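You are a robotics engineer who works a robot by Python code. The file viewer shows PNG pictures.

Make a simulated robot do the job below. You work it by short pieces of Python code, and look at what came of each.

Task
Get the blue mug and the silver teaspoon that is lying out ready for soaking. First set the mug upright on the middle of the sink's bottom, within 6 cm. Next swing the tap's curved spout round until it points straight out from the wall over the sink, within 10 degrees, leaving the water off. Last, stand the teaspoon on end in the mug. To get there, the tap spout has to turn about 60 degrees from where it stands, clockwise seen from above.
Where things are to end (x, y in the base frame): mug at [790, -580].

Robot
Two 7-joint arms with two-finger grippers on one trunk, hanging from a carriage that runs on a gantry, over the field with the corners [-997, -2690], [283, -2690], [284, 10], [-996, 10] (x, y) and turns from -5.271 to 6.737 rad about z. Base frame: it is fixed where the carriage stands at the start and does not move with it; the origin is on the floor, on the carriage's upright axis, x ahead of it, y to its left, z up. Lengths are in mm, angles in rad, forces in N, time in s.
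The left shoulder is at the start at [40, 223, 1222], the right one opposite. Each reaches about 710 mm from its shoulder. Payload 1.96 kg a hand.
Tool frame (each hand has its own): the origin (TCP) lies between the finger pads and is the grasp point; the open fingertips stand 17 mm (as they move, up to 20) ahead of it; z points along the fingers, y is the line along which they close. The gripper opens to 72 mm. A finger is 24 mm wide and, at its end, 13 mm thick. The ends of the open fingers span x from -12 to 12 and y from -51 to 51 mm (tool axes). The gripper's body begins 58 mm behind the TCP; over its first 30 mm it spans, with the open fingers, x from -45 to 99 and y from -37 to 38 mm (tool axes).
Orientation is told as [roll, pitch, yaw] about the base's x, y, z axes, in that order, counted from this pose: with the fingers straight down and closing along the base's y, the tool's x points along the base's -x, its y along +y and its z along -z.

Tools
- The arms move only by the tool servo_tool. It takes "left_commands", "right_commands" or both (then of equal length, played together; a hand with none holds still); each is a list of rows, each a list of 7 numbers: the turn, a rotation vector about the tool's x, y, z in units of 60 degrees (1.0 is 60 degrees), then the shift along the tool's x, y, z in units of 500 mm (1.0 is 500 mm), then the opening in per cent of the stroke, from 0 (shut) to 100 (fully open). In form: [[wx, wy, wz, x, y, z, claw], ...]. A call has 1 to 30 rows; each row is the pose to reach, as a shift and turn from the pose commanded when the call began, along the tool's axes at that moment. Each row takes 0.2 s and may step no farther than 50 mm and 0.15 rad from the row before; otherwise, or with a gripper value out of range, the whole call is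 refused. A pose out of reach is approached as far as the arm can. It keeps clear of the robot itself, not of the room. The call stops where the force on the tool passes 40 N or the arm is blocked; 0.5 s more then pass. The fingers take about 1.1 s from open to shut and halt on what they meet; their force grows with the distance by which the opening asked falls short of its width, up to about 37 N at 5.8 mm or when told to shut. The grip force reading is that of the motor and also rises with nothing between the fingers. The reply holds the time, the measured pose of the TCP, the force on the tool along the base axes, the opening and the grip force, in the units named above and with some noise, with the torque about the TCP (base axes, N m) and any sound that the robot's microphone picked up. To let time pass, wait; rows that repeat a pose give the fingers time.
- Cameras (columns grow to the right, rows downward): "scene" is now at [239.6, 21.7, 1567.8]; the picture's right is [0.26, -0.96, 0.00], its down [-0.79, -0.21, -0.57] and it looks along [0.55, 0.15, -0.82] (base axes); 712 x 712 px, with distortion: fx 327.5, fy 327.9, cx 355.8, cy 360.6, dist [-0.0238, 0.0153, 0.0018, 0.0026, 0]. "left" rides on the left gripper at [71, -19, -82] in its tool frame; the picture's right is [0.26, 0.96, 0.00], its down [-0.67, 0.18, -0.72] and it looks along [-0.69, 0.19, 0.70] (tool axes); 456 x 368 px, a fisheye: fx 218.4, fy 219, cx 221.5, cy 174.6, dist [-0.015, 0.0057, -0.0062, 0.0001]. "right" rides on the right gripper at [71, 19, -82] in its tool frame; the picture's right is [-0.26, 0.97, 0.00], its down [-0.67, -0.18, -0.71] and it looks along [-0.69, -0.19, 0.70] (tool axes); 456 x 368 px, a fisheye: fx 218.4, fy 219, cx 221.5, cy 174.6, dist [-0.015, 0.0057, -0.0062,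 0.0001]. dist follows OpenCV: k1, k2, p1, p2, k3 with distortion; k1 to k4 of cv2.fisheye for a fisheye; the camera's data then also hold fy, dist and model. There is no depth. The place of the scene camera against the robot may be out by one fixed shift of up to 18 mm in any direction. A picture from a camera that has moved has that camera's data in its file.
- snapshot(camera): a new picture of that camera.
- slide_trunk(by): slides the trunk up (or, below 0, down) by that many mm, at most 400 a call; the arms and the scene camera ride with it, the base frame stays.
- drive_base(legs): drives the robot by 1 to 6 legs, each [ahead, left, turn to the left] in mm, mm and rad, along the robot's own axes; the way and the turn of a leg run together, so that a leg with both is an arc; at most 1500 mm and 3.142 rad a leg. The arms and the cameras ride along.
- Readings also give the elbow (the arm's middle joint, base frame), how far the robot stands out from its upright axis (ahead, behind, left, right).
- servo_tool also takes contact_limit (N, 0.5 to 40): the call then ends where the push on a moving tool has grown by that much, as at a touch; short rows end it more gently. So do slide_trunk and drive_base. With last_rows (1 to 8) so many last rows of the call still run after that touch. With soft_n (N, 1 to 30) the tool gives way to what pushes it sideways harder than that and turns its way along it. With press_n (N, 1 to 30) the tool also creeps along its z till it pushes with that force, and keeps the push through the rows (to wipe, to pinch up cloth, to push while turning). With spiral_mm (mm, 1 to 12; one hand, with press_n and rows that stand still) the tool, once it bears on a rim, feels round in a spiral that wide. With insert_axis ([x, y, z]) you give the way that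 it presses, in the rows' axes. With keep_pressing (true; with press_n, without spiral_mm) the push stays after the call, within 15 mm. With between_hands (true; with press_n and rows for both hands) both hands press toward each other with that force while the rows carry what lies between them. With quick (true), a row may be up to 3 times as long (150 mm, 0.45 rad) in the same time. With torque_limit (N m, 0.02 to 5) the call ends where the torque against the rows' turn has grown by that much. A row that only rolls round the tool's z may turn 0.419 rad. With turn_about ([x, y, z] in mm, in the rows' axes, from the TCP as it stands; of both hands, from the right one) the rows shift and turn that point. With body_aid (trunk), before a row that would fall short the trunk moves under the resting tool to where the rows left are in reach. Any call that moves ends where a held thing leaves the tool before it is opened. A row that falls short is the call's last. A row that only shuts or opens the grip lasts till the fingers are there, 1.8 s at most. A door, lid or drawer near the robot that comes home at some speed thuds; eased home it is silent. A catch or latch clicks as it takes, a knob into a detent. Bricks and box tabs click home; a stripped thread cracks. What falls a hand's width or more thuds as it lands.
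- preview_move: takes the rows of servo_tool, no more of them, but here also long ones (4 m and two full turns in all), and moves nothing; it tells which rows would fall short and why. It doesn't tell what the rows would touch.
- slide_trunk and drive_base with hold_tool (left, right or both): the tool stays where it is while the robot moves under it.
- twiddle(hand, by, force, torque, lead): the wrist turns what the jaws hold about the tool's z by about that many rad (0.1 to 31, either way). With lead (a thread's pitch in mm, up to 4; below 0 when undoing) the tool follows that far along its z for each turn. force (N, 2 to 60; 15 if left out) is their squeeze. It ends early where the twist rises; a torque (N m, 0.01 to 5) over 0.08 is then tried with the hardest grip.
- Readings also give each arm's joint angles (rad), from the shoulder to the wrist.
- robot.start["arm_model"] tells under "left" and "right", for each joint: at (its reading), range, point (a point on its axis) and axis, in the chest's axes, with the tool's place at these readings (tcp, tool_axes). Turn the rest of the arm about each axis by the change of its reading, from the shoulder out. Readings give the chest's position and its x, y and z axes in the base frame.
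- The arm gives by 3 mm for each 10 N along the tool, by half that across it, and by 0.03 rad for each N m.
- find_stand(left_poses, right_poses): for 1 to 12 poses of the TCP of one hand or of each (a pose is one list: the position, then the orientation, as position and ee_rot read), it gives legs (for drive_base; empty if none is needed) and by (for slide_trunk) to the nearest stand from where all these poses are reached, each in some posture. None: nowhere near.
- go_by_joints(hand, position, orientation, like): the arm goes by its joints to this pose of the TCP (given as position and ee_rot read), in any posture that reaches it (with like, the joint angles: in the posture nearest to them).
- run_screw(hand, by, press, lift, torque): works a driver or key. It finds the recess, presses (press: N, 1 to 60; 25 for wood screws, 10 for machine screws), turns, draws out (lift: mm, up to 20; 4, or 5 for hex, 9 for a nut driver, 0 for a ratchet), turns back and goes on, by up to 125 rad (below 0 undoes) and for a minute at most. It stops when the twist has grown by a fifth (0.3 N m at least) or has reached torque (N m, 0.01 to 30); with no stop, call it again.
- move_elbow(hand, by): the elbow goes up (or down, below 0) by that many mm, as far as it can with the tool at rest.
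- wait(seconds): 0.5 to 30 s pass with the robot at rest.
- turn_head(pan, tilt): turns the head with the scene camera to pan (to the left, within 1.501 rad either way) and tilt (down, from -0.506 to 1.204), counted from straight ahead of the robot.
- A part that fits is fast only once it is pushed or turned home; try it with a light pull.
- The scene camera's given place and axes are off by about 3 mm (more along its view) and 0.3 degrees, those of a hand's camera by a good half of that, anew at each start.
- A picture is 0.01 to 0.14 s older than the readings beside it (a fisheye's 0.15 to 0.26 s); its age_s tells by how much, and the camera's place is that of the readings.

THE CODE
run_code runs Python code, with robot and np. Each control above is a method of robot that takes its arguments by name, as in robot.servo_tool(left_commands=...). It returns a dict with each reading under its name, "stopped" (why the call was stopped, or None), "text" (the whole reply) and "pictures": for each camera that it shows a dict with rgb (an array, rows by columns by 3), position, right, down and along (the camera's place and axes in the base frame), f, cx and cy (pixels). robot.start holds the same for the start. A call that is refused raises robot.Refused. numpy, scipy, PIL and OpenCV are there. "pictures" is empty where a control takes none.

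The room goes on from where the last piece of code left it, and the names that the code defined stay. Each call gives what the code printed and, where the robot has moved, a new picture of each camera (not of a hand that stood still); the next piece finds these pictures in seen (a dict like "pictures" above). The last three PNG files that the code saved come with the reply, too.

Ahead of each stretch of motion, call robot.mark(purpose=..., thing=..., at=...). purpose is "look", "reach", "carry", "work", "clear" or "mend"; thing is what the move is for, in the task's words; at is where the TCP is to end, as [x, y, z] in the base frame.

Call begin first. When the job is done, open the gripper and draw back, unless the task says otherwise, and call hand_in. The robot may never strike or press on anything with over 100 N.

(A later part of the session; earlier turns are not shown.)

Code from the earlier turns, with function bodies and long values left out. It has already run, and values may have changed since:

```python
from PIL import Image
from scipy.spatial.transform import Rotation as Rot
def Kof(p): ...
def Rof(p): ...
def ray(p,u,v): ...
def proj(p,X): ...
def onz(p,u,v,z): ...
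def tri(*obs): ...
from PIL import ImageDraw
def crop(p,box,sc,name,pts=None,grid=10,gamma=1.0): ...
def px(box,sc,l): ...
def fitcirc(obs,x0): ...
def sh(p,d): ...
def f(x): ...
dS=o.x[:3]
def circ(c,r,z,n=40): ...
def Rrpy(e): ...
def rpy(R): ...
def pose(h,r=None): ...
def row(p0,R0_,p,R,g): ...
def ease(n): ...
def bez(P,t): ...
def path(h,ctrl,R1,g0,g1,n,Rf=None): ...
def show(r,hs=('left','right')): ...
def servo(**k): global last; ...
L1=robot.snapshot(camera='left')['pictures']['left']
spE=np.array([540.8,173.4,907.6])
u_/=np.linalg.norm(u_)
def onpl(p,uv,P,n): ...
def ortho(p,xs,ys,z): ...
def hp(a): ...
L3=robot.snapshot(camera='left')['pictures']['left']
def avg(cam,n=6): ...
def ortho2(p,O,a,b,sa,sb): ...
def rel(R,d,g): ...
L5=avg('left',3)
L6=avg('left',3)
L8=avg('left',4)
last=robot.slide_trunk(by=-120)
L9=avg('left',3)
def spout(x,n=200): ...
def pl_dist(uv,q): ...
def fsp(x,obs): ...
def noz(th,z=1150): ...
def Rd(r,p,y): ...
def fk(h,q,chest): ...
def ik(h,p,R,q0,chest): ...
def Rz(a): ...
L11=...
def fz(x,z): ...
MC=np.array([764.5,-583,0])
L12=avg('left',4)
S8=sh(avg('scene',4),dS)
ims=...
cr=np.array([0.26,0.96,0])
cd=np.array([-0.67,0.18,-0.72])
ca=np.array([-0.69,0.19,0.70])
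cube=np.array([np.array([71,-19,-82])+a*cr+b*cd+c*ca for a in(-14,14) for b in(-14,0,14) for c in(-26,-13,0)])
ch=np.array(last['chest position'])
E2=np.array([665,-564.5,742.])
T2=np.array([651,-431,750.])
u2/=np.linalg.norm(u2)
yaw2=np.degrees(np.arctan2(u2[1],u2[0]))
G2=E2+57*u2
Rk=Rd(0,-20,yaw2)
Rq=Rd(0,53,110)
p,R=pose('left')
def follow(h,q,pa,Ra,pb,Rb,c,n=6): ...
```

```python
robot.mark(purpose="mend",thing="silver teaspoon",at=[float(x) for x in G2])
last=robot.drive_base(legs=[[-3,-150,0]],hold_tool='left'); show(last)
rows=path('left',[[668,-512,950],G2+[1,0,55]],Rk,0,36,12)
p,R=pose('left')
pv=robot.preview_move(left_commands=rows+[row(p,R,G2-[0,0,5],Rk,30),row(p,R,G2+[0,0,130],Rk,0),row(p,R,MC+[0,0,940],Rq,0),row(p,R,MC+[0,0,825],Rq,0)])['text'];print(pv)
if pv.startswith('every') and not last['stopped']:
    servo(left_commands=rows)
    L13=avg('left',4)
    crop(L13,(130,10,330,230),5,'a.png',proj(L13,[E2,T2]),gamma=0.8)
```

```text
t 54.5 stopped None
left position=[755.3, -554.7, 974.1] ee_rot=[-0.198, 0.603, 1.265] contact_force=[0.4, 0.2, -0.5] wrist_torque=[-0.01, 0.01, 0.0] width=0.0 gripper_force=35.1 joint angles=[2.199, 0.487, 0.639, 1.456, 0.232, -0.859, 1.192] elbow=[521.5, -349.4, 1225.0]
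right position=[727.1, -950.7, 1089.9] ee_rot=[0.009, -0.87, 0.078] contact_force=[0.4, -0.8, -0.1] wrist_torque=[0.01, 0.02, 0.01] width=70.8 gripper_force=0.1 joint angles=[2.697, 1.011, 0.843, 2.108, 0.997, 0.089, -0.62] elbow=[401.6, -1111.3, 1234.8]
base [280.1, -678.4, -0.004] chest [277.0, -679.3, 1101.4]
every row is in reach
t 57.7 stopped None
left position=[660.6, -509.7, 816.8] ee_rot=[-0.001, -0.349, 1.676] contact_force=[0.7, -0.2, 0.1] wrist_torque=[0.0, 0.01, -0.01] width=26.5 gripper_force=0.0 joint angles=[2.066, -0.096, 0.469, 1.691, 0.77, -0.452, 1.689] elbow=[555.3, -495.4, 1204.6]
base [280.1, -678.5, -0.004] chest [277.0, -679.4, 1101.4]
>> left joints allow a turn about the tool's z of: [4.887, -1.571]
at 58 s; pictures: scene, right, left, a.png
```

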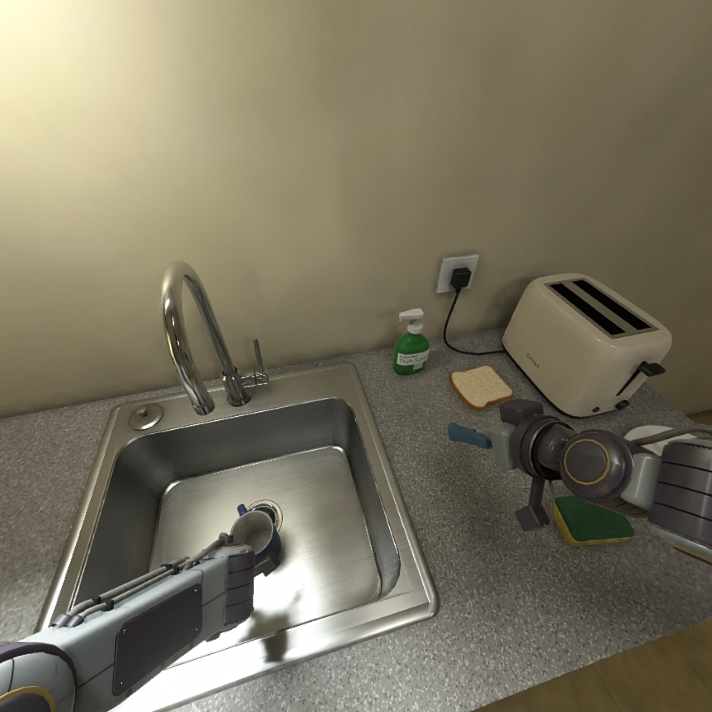

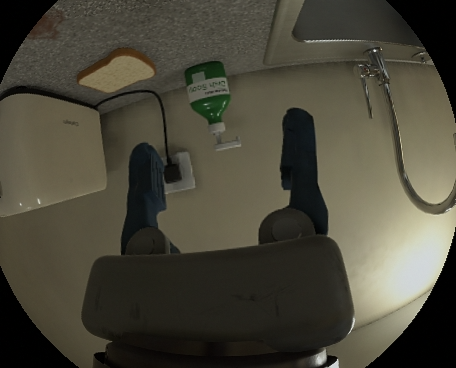

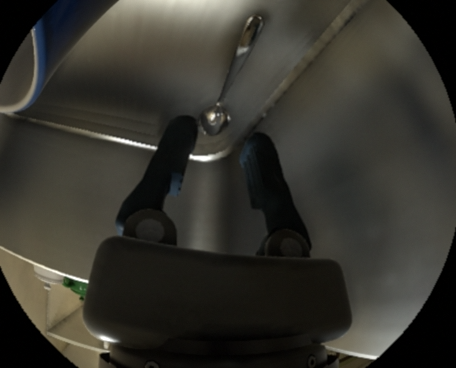

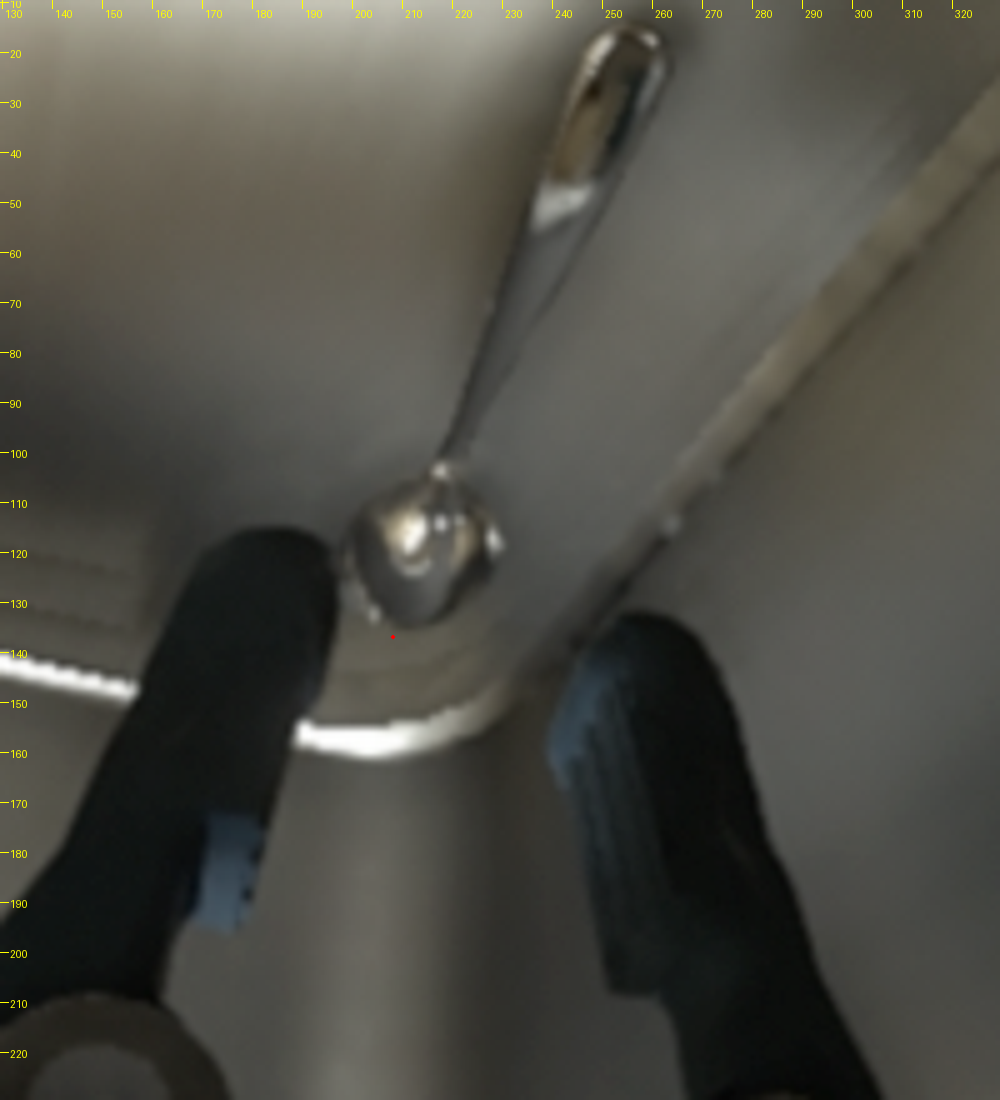

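```python
print('end',tri((L13,256,15),(L12,280.3,142)),tri((L13,256,15),(L12,280.3,142),(S8,337.3,585.3)))
print('neck',tri((L13,218,105),(L12,281,197.5)),tri((L13,218,105),(L12,281,197.5),(S8,288.5,608.7)))
print('tip',tri((L13,210,135),(S8,265,622.5)))
print(tri((L13,227,114),(L12,287,204)))
crop(L13,(180,0,290,150),7,'a.png',gamma=0.7)
crop(L13,(190,90,240,145),16,'b.png',gamma=0.7,grid=5)
```

```text
end (array([ 667.9, -563.6,  764.9]), [0.5187617514629925, 0.5187617514630685]) (array([ 666.7, -563.9,  761.9]), [1.5194655692244585, 1.0077987150249577, 2.0971492648210366])
neck (array([ 656.4, -473.6,  746.5]), [0.019437894353913045, 0.019437894354073244]) (array([ 656.2, -473.4,  746.2]), [0.19395374706740853, 0.10812581211089344, 0.20222368992825238])
tip (array([ 648. , -430.9,  746.6]), [1.388752985725967, 1.388752985725953])
(array([ 643.6, -461. ,  741.8]), [0.37980334672952454, 0.37980334672939964])
at 58 s; pictures: a.png, b.png
```

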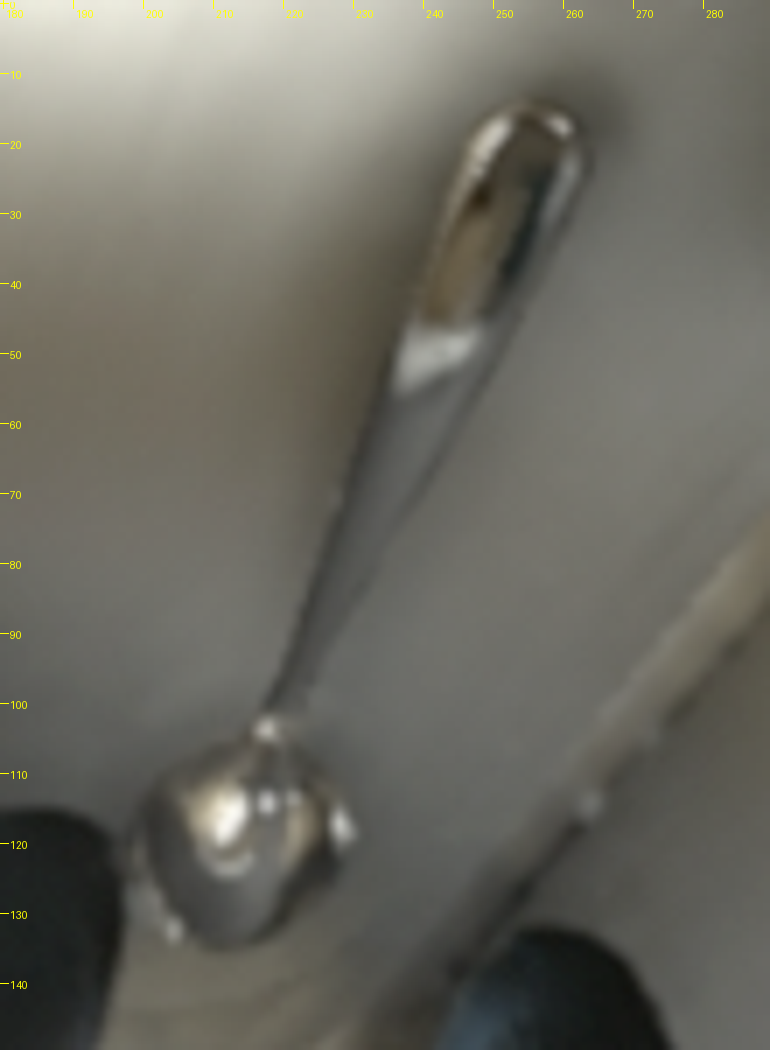

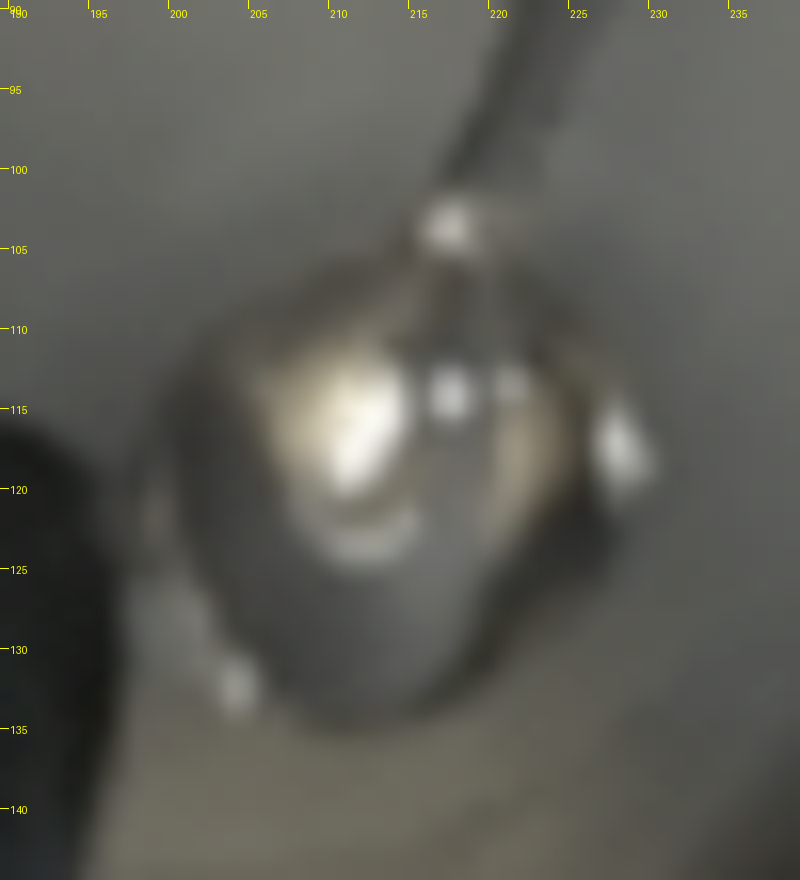

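```python
E2=np.array([667,-563.8,763.]);N2=np.array([656.3,-473.5,744.]);u2=(N2-E2)*[1,1,0];u2/=np.linalg.norm(u2);yaw2=np.degrees(np.arctan2(u2[1],u2[0]))
G2=E2+21*u2;G2[2]=765.5;Rk=Rd(0,0,yaw2)
robot.mark(purpose="mend",thing="silver teaspoon",at=[float(x) for x in G2])
rows=path('left',[G2+[0,0,35],G2],Rk,36,30,7)
pv=robot.preview_move(left_commands=rows)['text'];print(pv,G2)
servo(left_commands=rows)
L14=avg('left',4)
crop(L14,(170,60,290,220),6,'a.png',proj(L14,[E2,N2]),gamma=0.6)
```

```text
every row is in reach [ 664.5 -542.9  765.5]
t 59.6 stopped None
left position=[664.5, -542.9, 765.1] ee_rot=[0.0, 0.0, 1.687] contact_force=[-0.1, 0.1, 0.3] wrist_torque=[0.01, 0.0, -0.01] width=23.0 gripper_force=0.2 joint angles=[1.929, 0.105, 0.501, 1.686, 0.522, -0.257, 1.641] elbow=[568.2, -442.9, 1170.0]
base [280.1, -678.5, -0.004] chest [276.9, -679.2, 1101.4]
>> left joints allow a turn about the tool's z of: [5.061, -1.571]
at 60 s; pictures: scene, left, a.png
```

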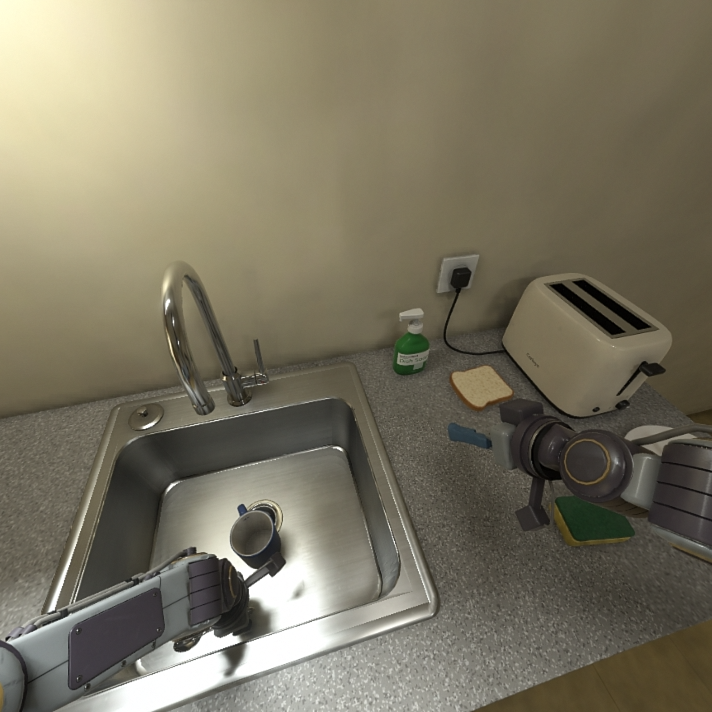

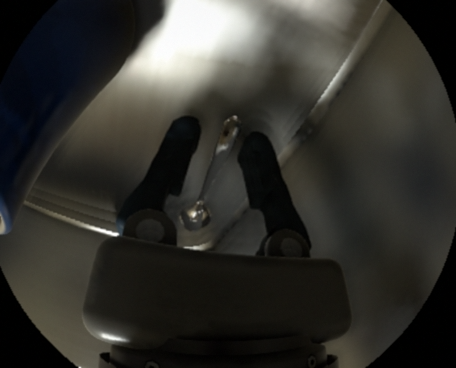

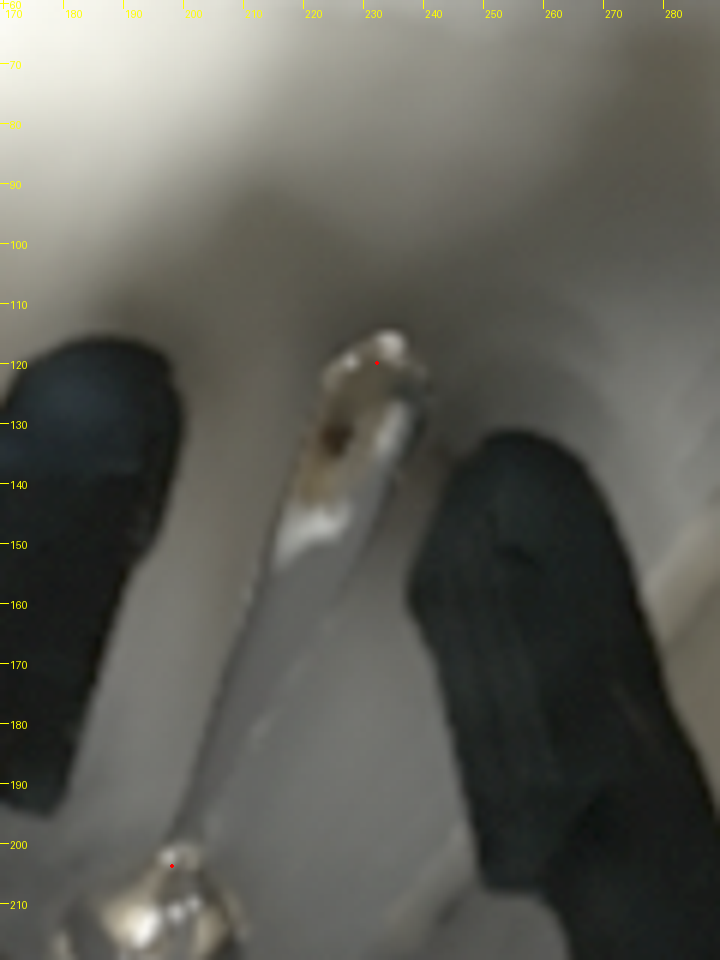

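```python
p,R=pose('left')
for obs in([(L14,234.5,114.5),(L12,280.3,142)],[(L14,234.5,114.5),(L13,256,15)],[(L14,234.5,114.5),(L13,256,15),(L12,280.3,142),(S8,337.3,585.3)],[(L14,199,202),(L13,218,103.5),(L12,281,194)]):
    X,e=tri(*obs);print(X,R.T@(X-p),e)
# handle width: first grip picture (end lying on the counter) against now
print(np.linalg.norm(onz(L5,238,67,912.5)-onz(L5,262.5,72,912.5)))
for z in(745,750,755,760,765):print(z,np.linalg.norm(onz(L14,222.5,126,z)-onz(L14,239,131,z)),np.linalg.norm(onz(L13,244.5,24,z)-onz(L13,261,29,z)))
```

```text
[ 665.9 -563.6  756.6] [20.7  1.   8.5] [0.35649030603926796, 0.3564903060392283]
[ 661.5 -554.6  739.6] [11.2  4.4 25.5] [0.7747416405098336, 0.7747416405096983]
[ 666.5 -564.1  760. ] [21.3  0.5  5.1] [1.1015334439164832, 2.262975467932214, 0.8151298222273116, 1.7192170922514374]
[ 657.6 -479.8  748.7] [-63.5  -0.5  16.4] [1.388904014945788, 1.6127045271235076, 0.30542455593173806]
8.850724409610415
745 9.951967666961794 10.18344077407999
750 9.467922546973409 9.771822311101833
755 8.983877426985028 9.360203848123662
760 8.499832306996533 8.948585385145405
765 8.01578718700815 8.536966922167249
at 60 s; pictures: none, as the robot has not moved
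```

```python
p,R=pose('left');d=np.array([0,0,-3.6])-1.5*u2
robot.mark(purpose="mend",thing="silver teaspoon",at=[float(x) for x in p+d])
servo(left_commands=[rel(R,d,24),rel(R,d,0)])
L15=avg('left',4);S9=sh(avg('scene',3),dS);gripL=pose('left')
crop(L15,(160,80,290,240),6,'a.png',gamma=0.5)
```

```text
t 60.6 stopped None
left position=[664.3, -544.8, 763.0] ee_rot=[0.0, 0.002, 1.687] contact_force=[-0.9, 1.0, 0.7] wrist_torque=[0.0, -0.01, 0.0] width=0.1 gripper_force=32.1 joint angles=[1.915, 0.099, 0.501, 1.677, 0.518, -0.25, 1.642] elbow=[572.7, -446.7, 1166.8]
base [280.1, -678.5, -0.004] chest [277.0, -679.3, 1101.4]
>> left joints allow a turn about the tool's z of: [5.061, -1.745]
at 61 s; pictures: scene, left, a.png
```

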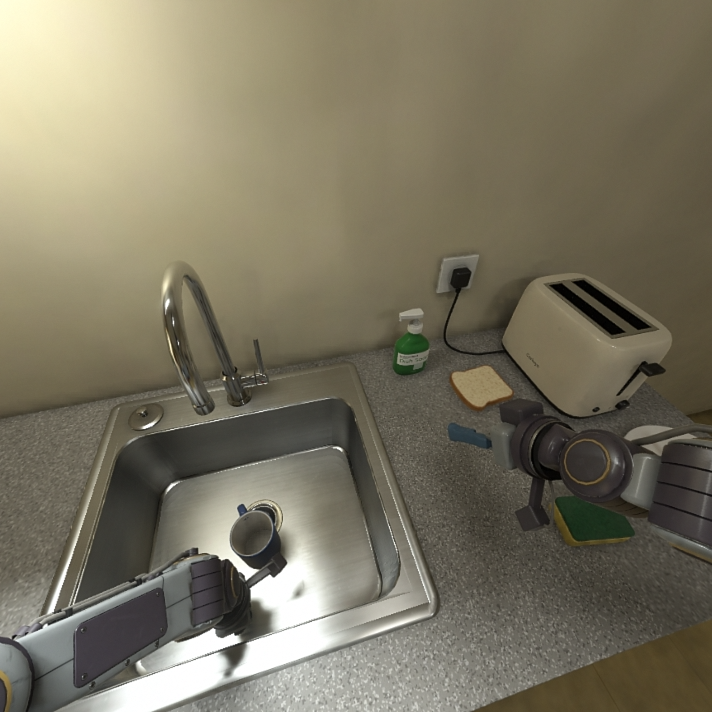

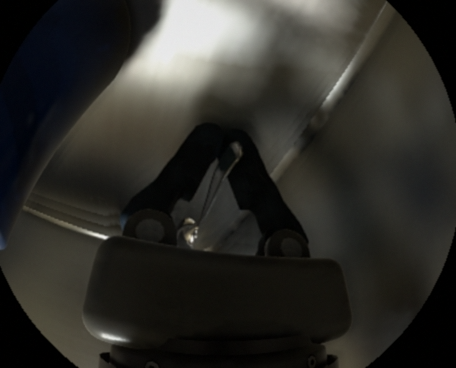

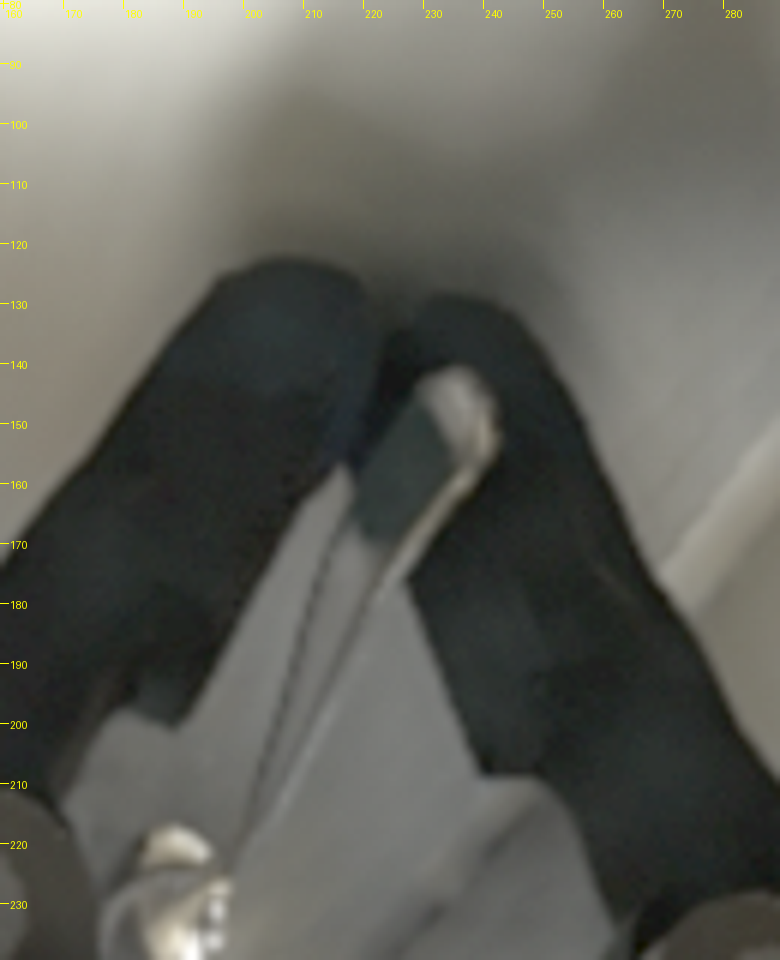

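```python
p,R=pose('left')
for uv in[(238,141),(228,158),(218,175),(209,196),(201,217)]:
    print([R.T@(onpl(L15,uv,p+R[:,1]*y,R[:,1])-p) for y in(0,1.2)])
L15=avg('left',12)
crop(L15,(160,110,270,260),7,'a.png',gamma=0.5)
crop(S9,(160,590,270,670),10,'b.png',gamma=0.8)
# closed, empty fingers (picture after the drop) with tool-frame marks on the plane y=0
pd=np.array([755.7,-555.5,975.2]);Rd_=Rrpy([-0.195,0.602,1.268])
crop(S8,(290,455,345,515),16,'c.png',proj(S8,[pd+Rd_@np.array([x,0,z]) for x in(10,) for z in(-20,-10,0,10,20)]),gamma=0.7,grid=5)
for uv in[(216,157),(222.5,135)]: print(Rd_.T@(onpl(L12,uv,pd+Rd_[:,1]*1.2,Rd_[:,1])-pd))
```

```text
[array([ 25.5,  -0. , -16.9]), array([ 22.6,   1.2, -12.7])]
[array([ 12.8,  -0. , -12.4]), array([ 9.1,  1.2, -7.9])]
[array([-4.1, -0. , -6.4]), array([-8.9,  1.2, -1.5])]
[array([-24.6,  -0. ,  -3.6]), array([-30.8,   1.2,   1.5])]
[array([-48.9,  -0. ,  -2.4]), array([-56.6,   1.2,   2.7])]
[-14.4   1.2  17.8]
[ 0.5  1.2 20.5]
at 61 s; pictures: a.png, b.png, c.png
```

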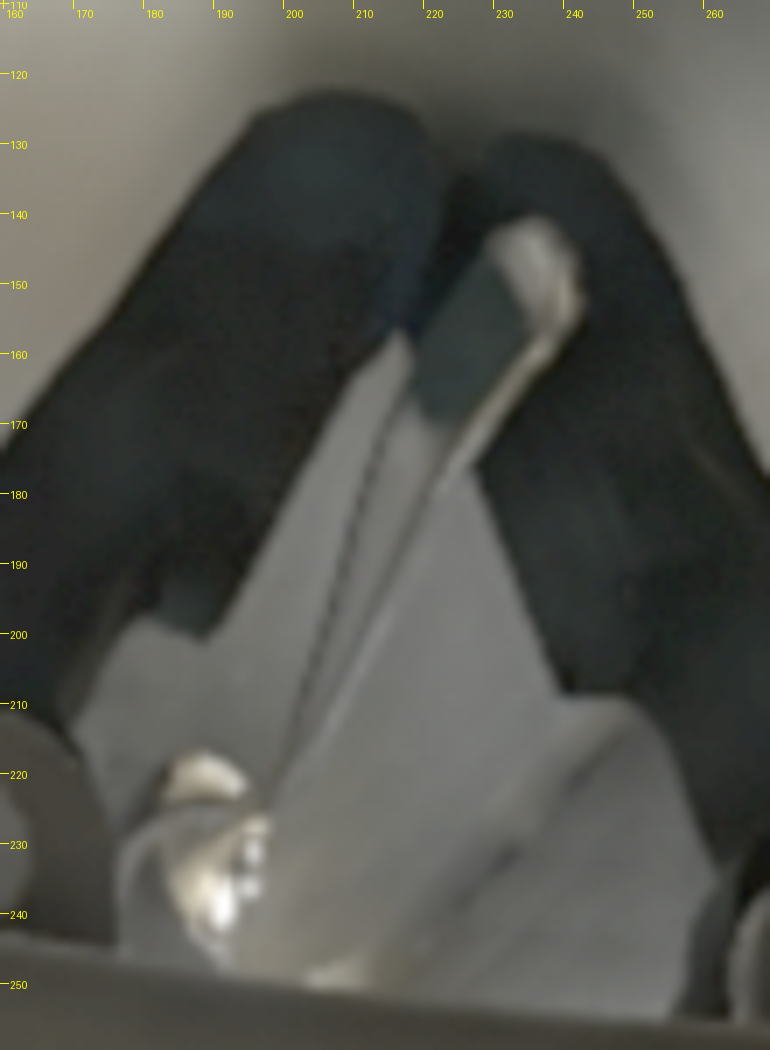

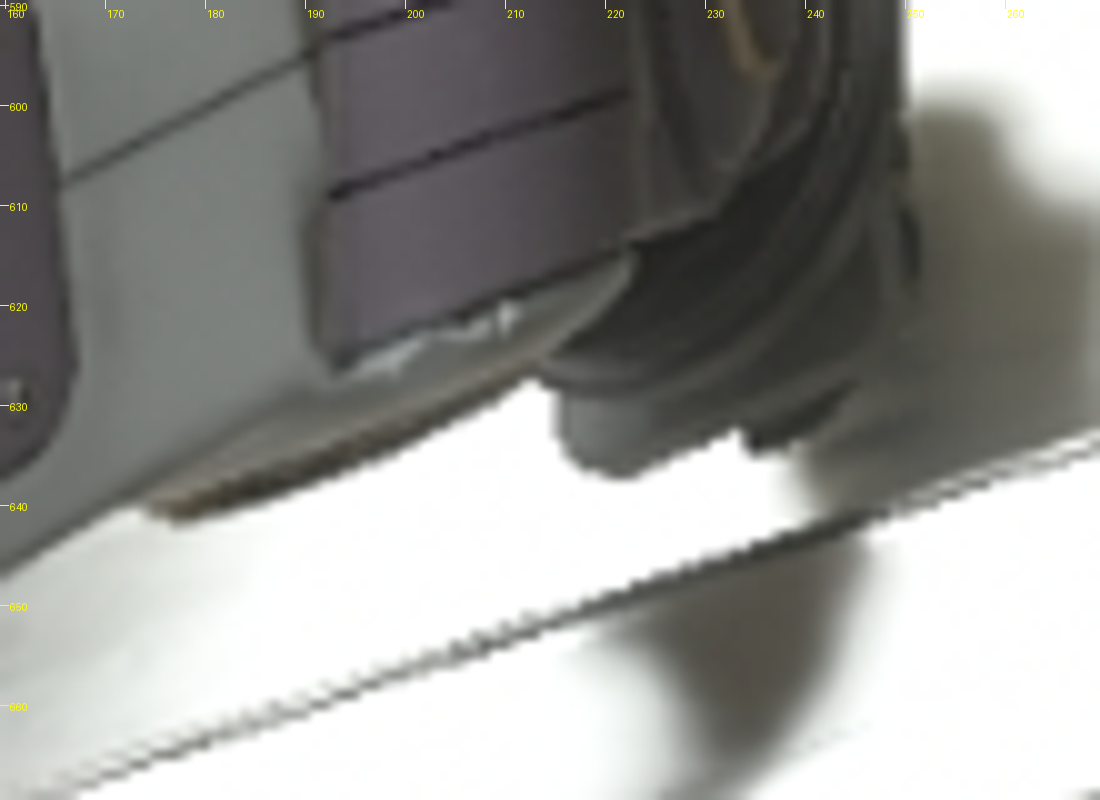

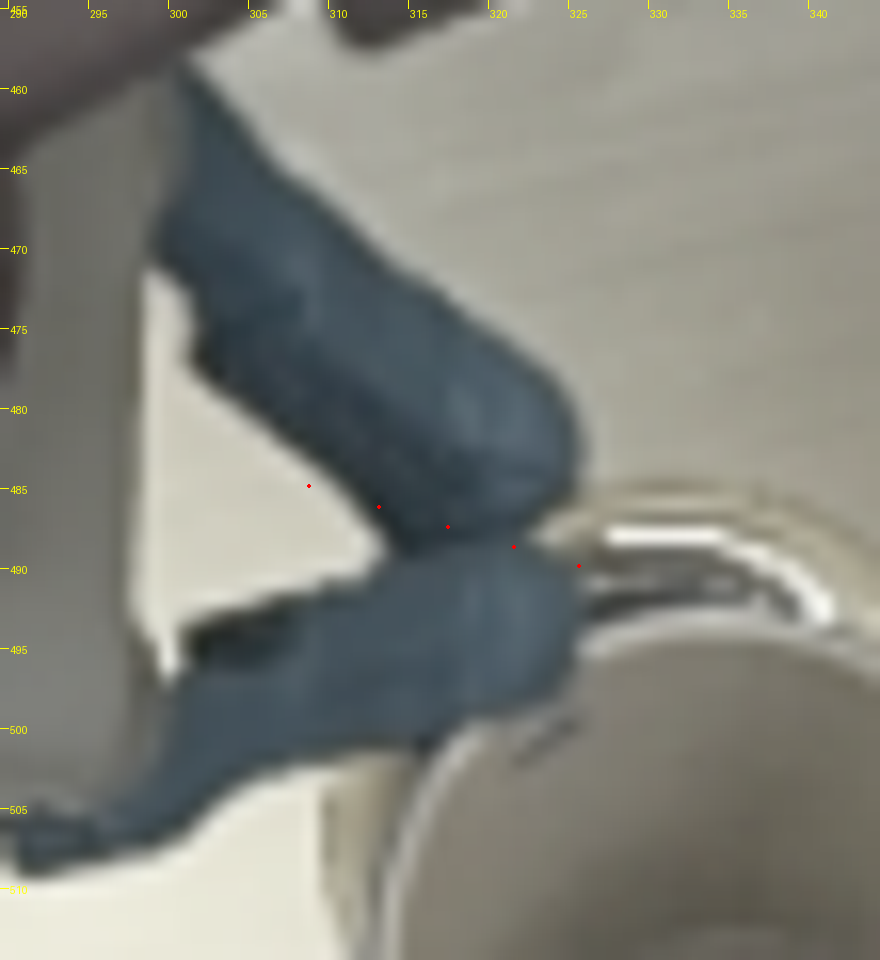

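```python
p,R=pose('left')
robot.mark(purpose="mend",thing="silver teaspoon",at=[float(x) for x in p+[0,0,15]])
servo(left_commands=[rel(R,[0,0,d],0) for d in(4,10,15)])
L16=avg('left',12)
ims=[np.array(Image.fromarray((255*(q['rgb']/255.)**0.55).astype(np.uint8)).crop((165,110,260,260)).resize((570,900),Image.BICUBIC)) for q in(L15,L16)]
Image.fromarray(np.hstack(ims)).save('a.png')
```

```text
t 61.6 stopped None
left position=[664.2, -544.3, 775.9] ee_rot=[0.0, 0.002, 1.687] contact_force=[-0.9, -0.6, 0.2] wrist_torque=[0.01, 0.01, 0.02] width=0.1 gripper_force=32.5 joint angles=[1.96, 0.11, 0.511, 1.71, 0.531, -0.267, 1.649] elbow=[565.0, -443.6, 1178.1]
base [280.1, -678.5, -0.004] chest [277.0, -679.3, 1101.4]
>> left joints allow a turn about the tool's z of: [5.061, -1.571]
at 62 s; pictures: scene, left, a.png
```

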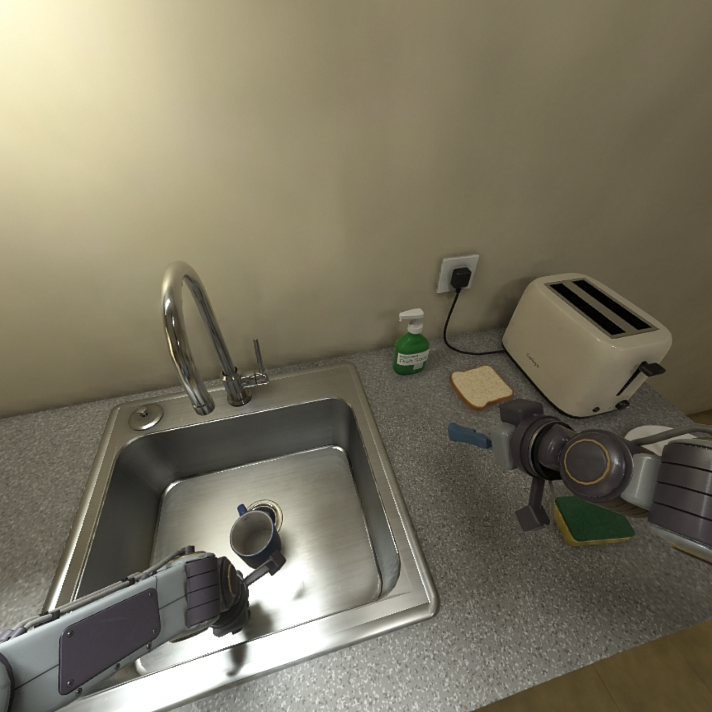

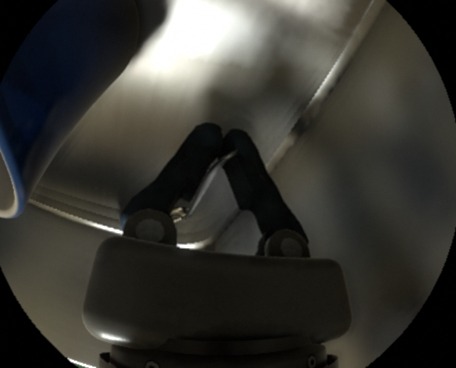

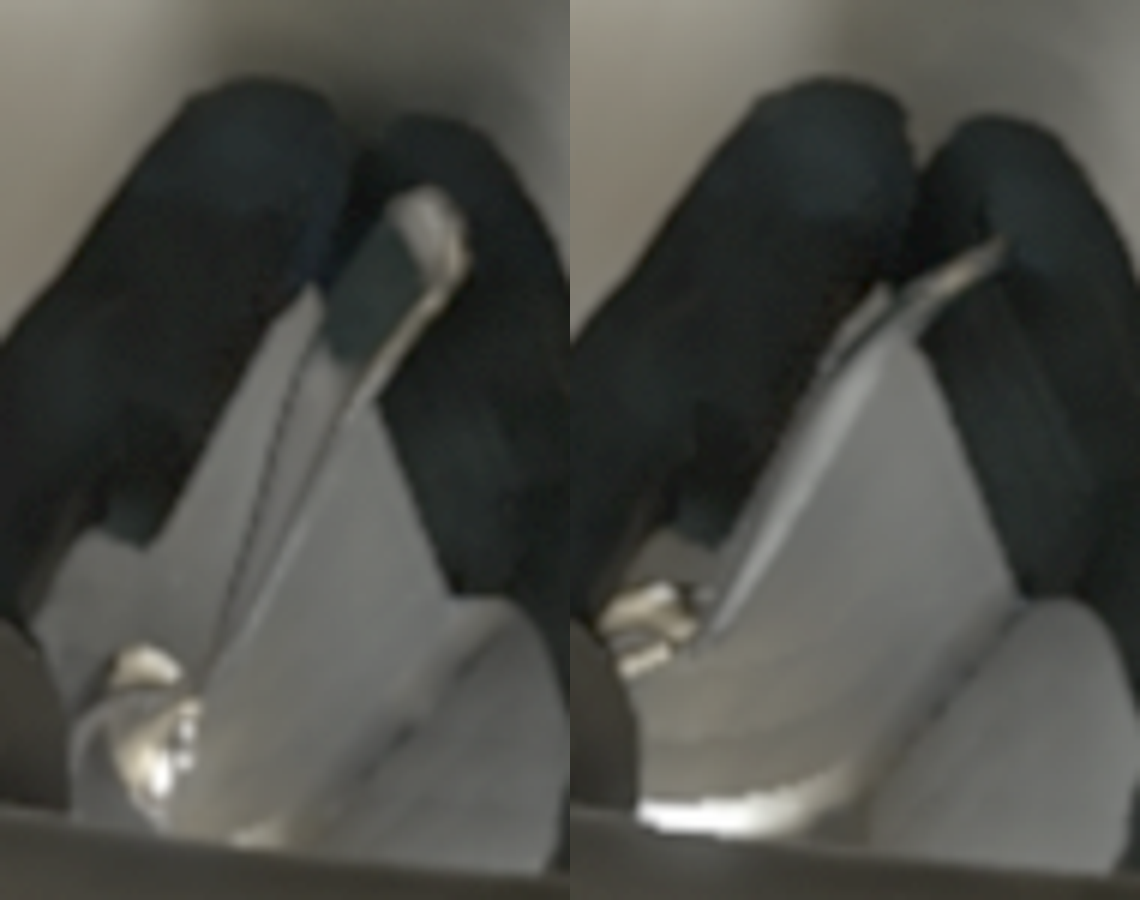

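```python
p,R=pose('left')
robot.mark(purpose="mend",thing="silver teaspoon",at=[float(x) for x in p+[0,0,-13]])
servo(left_commands=[rel(R,[0,0,-7],0),rel(R,[0,0,-13],0),rel(R,[0,0,-13],45)])
L17=avg('left',8);S10=sh(avg('scene',3),dS)
crop(L17,(140,80,290,250),6,'a.png',gamma=0.55)
crop(S10,(160,590,270,670),8,'b.png',gamma=0.8)
```

```text
t 62.7 stopped None
left position=[664.8, -545.2, 764.0] ee_rot=[0.002, 0.002, 1.687] contact_force=[-0.4, -0.1, -0.2] wrist_torque=[0.02, -0.01, 0.01] width=32.2 gripper_force=0.1 joint angles=[1.918, 0.098, 0.504, 1.676, 0.522, -0.257, 1.646] elbow=[569.5, -445.6, 1168.5]
base [280.1, -678.5, -0.004] chest [277.0, -679.3, 1101.4]
>> left joints allow a turn about the tool's z of: [5.061, -1.745]
at 63 s; pictures: scene, left, a.png, b.png
```

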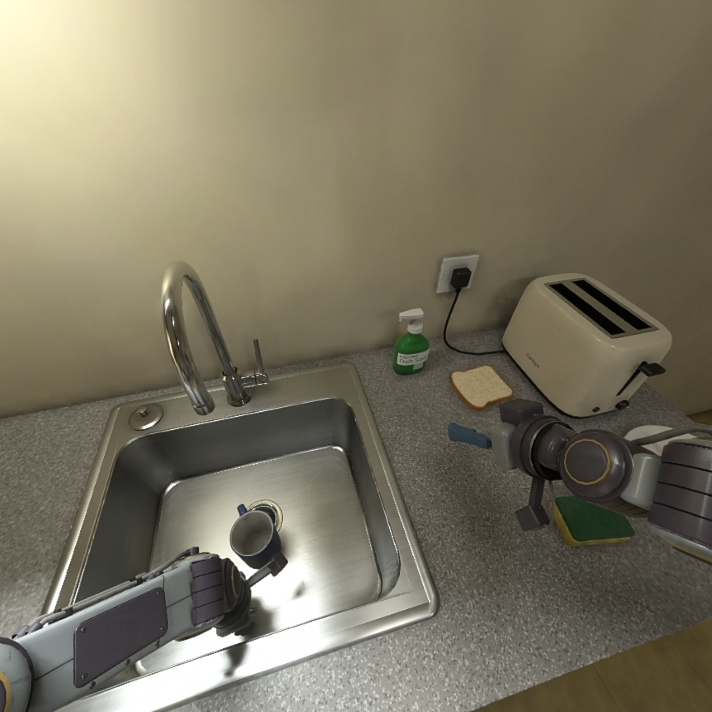

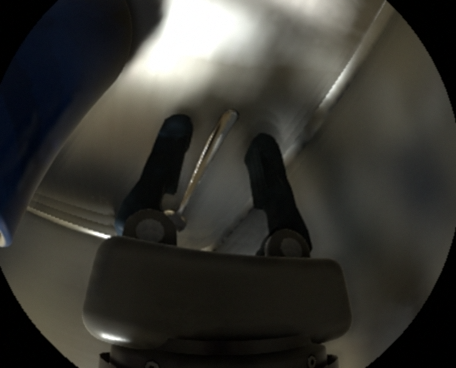

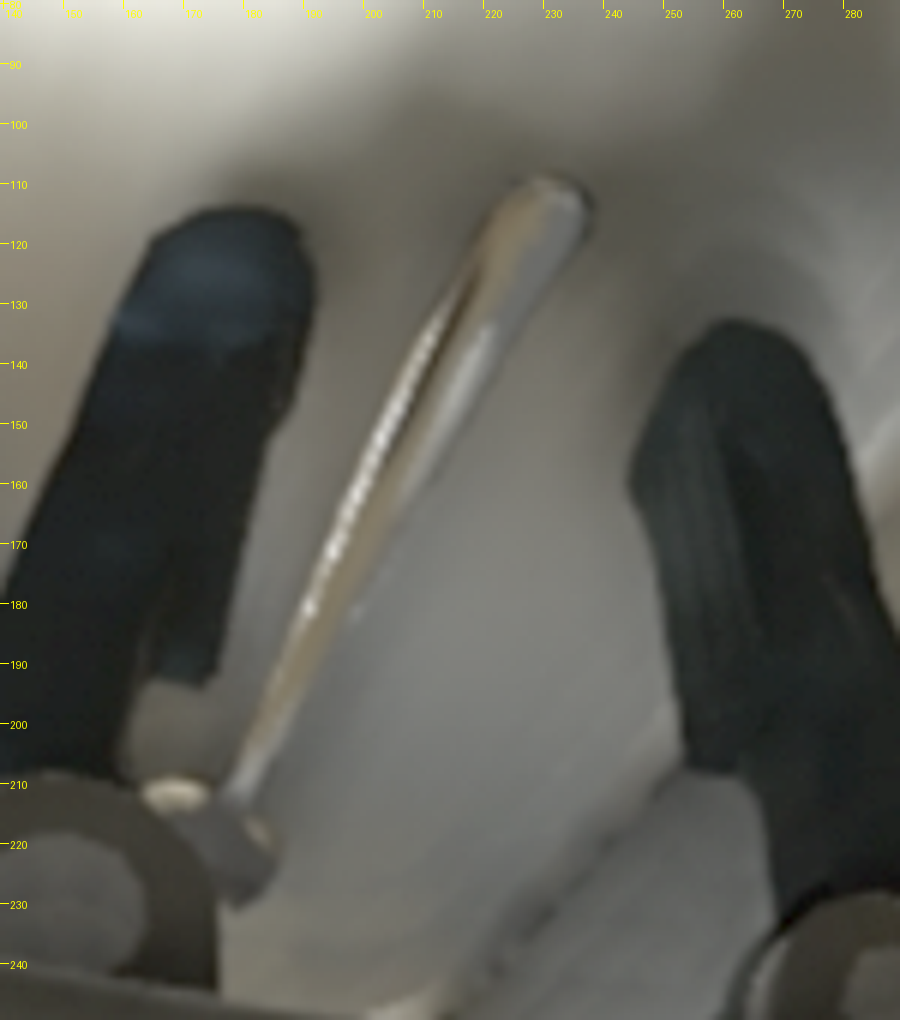

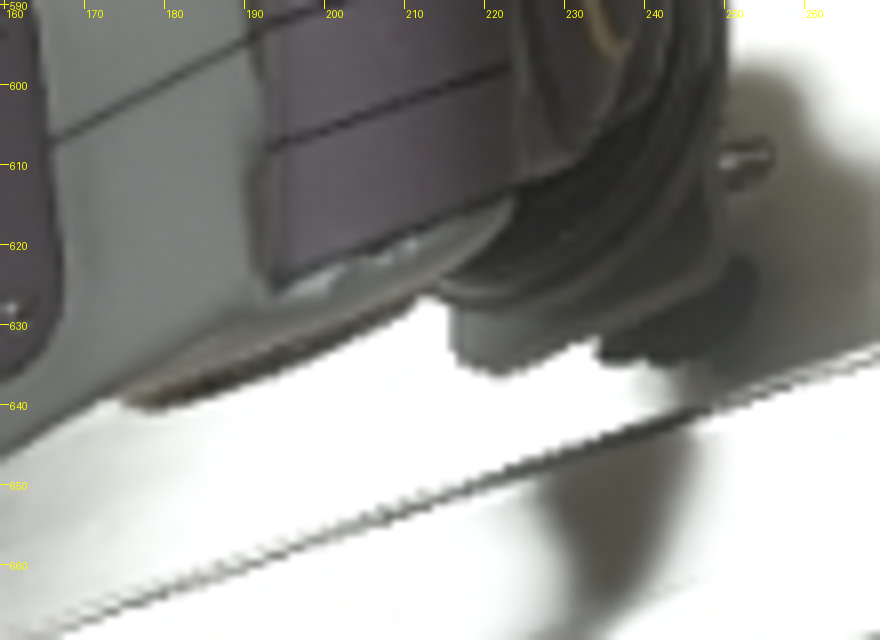

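```python
L18=avg('left',8);S10=sh(avg('scene',3),dS)
print(np.abs(L18['rgb'][100:235,160:245].astype(float)-L17['rgb'][100:235,160:245]).mean())
print(tri((L18,233,109),(S10,256,609)))
for uv,z in(((233,109),742),((233,109),760),((216,136),744),((203.5,160),749),((192.5,182),754),((180,209),755),((180,209),744)): print(uv,onz(L18,*uv,z))
print('w',[round(np.linalg.norm(onz(L18,221,116,z)-onz(L18,235,122,z)),1) for z in(742,760)])
crop(L18,(140,80,290,250),6,'a.png',gamma=0.55)
```

```text
1.536964415395788
(array([ 666.1, -566.9,  748. ]), [1.6857981728448779, 1.6857981728449714])
(233, 109) [ 665.2 -562.4  742. ]
(233, 109) [ 669.9 -571.1  760. ]
(216, 136) [ 667.8 -543.6  744. ]
(203.5, 160) [ 669.7 -527.9  749. ]
(192.5, 182) [ 671.4 -512.2  754. ]
(180, 209) [ 672.2 -481.6  755. ]
(180, 209) [ 669.8 -465.8  744. ]
w [np.float64(8.7), np.float64(7.2)]
at 63 s; pictures: a.png
```

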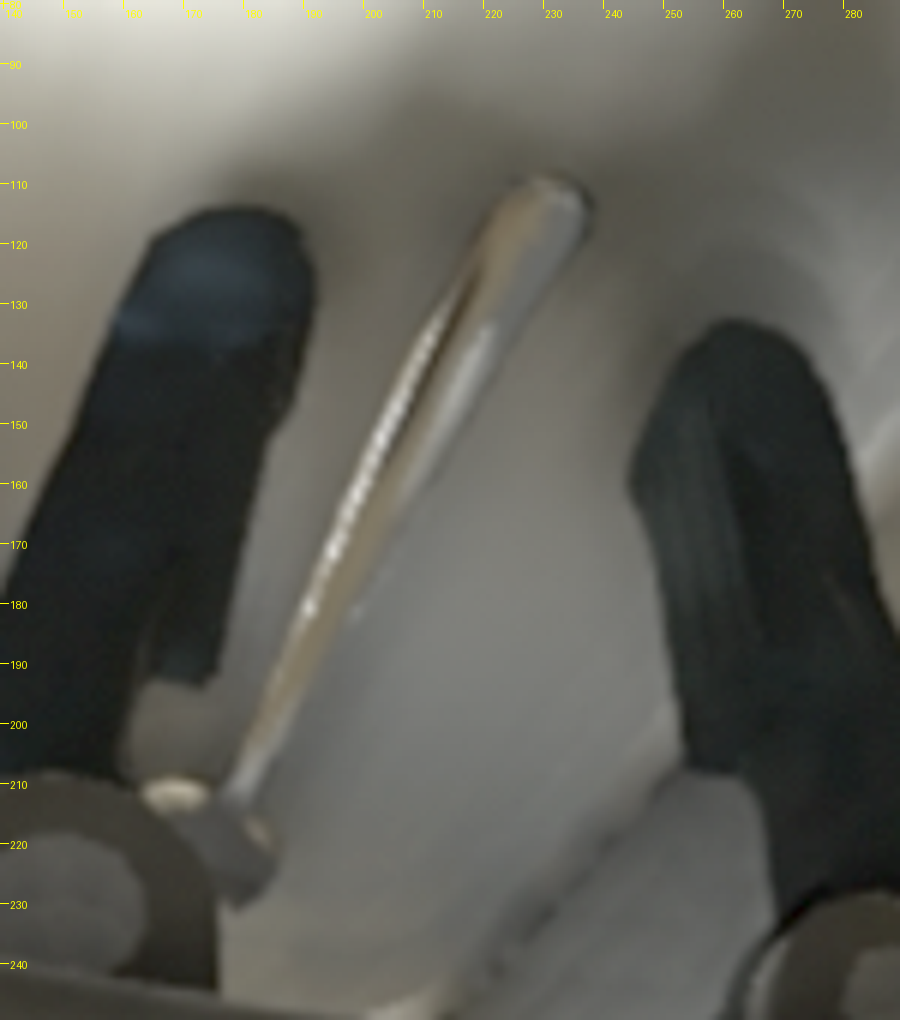

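```python
def strip(q,E,u,z,gm=0.6):
    n=np.array([-u[1],u[0],0]);O=np.r_[E[:2],z]
    a=ortho2(q,O,u,n,np.arange(-10,170,.2),np.arange(-10,20,.1)); a=a.astype(float);a=(255*(a/a.max())**gm).astype(np.uint8)
    im=Image.fromarray(a);d=ImageDraw.Draw(im)
    for s_ in range(0,170,20):
        y=(s_+10)*5;d.text((2,y-5),str(s_),fill='yellow')
        for k in range(-5,20,5): d.line([(k+10)*10,y-2,(k+10)*10,y+2],fill='red')
    return np.array(im)
E3=np.array([665.2,-562.5,741]);u3=np.array([0.1,0.995,0])
Image.fromarray(np.hstack([strip(L1,spE,u_,910,1),strip(L3,spE,u_,910,1),strip(L5,spE,u_,910,1),strip(L18,E3,u3,740),strip(L14,E2,u2,740)])).save('a.png')
for q,E,u,z in((L1,spE,u_,910),(L3,spE,u_,910),(L5,spE,u_,910),(L18,E3,u3,740),(L14,E2,u2,740)):
    d=q['position']-np.r_[E[:2],z];print(d@u,d@[-u[1],u[0],0],d[2])
```

```text
-79.11680856643552 -19.4455805329125 89.39999999999998
-68.82780236365808 -15.931843012947862 55.200000000000045
-50.97086858868567 -15.832263114126558 57.0
-46.980499999999985 -31.55649999999993 106.0
-48.69136297856755 -18.297572825087624 107.79999999999995
at 63 s; pictures: a.png
```

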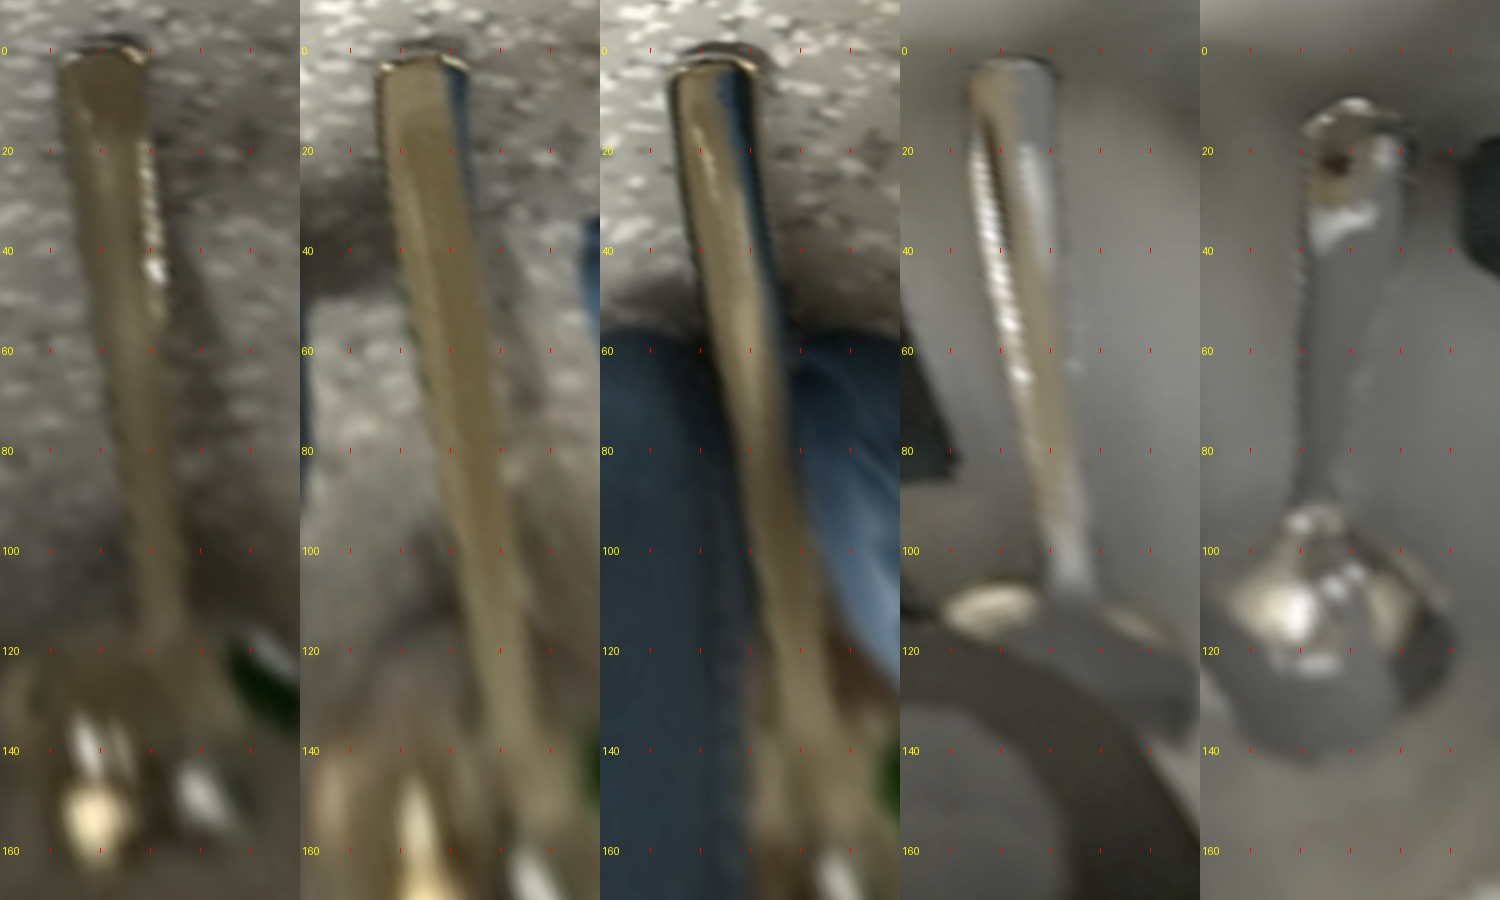

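```python
G3=np.array([669,-508.6,760.]);Rk=Rd(0,-30,85.4)
p,R=pose('left');c=np.array(last['chest position'])
q,e=follow('left',np.array(last['left_joint angles']),p,R,G3,Rk,c);P=fk('left',q,c)[2]
seg=np.array([P[3]+(P[4]-P[3])*t for t in np.linspace(0,1,50)]+[P[5]]);gap=np.hypot(seg[:,0]-600,seg[:,2]-911)
print(np.round(q,2).tolist(),e,*P[3:6],gap[:-1].min(),gap[-1])
rows=path('left',[[667,-525,772],G3+[0,0,7],G3],Rk,45,34,10)
pv=robot.preview_move(left_commands=rows)['text'];print(pv)
if pv.startswith('every') and gap.min()>58:
    robot.mark(purpose="mend",thing="silver teaspoon",at=[float(x) for x in G3])
    servo(left_commands=rows,contact_limit=3)
    L19=avg('left',8)
    crop(L19,(150,30,300,200),6,'a.png',gamma=0.55)
```

```text
[1.84, -0.31, 0.34, 1.48, 0.82, -0.4, 1.58] 0.0011440450120019574 [ 560.1 -545.9 1141.4] [ 632.4 -624.2  965.2] [ 662.1 -594.9  909.8] 63.13370633864211 62.07326672973854
every row is in reach
t 65.7 stopped None
left position=[668.5, -508.7, 761.1] ee_rot=[-0.005, -0.524, 1.496] contact_force=[0.4, -0.3, -0.6] wrist_torque=[0.03, -0.01, 0.01] width=23.7 gripper_force=0.1 joint angles=[1.827, -0.278, 0.382, 1.482, 0.874, -0.375, 1.562] elbow=[565.1, -542.4, 1141.3]
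base [280.1, -678.5, -0.004] chest [277.0, -679.3, 1101.7]
>> left joints allow a turn about the tool's z of: [4.712, -1.745]
at 66 s; pictures: scene, left, a.png
```

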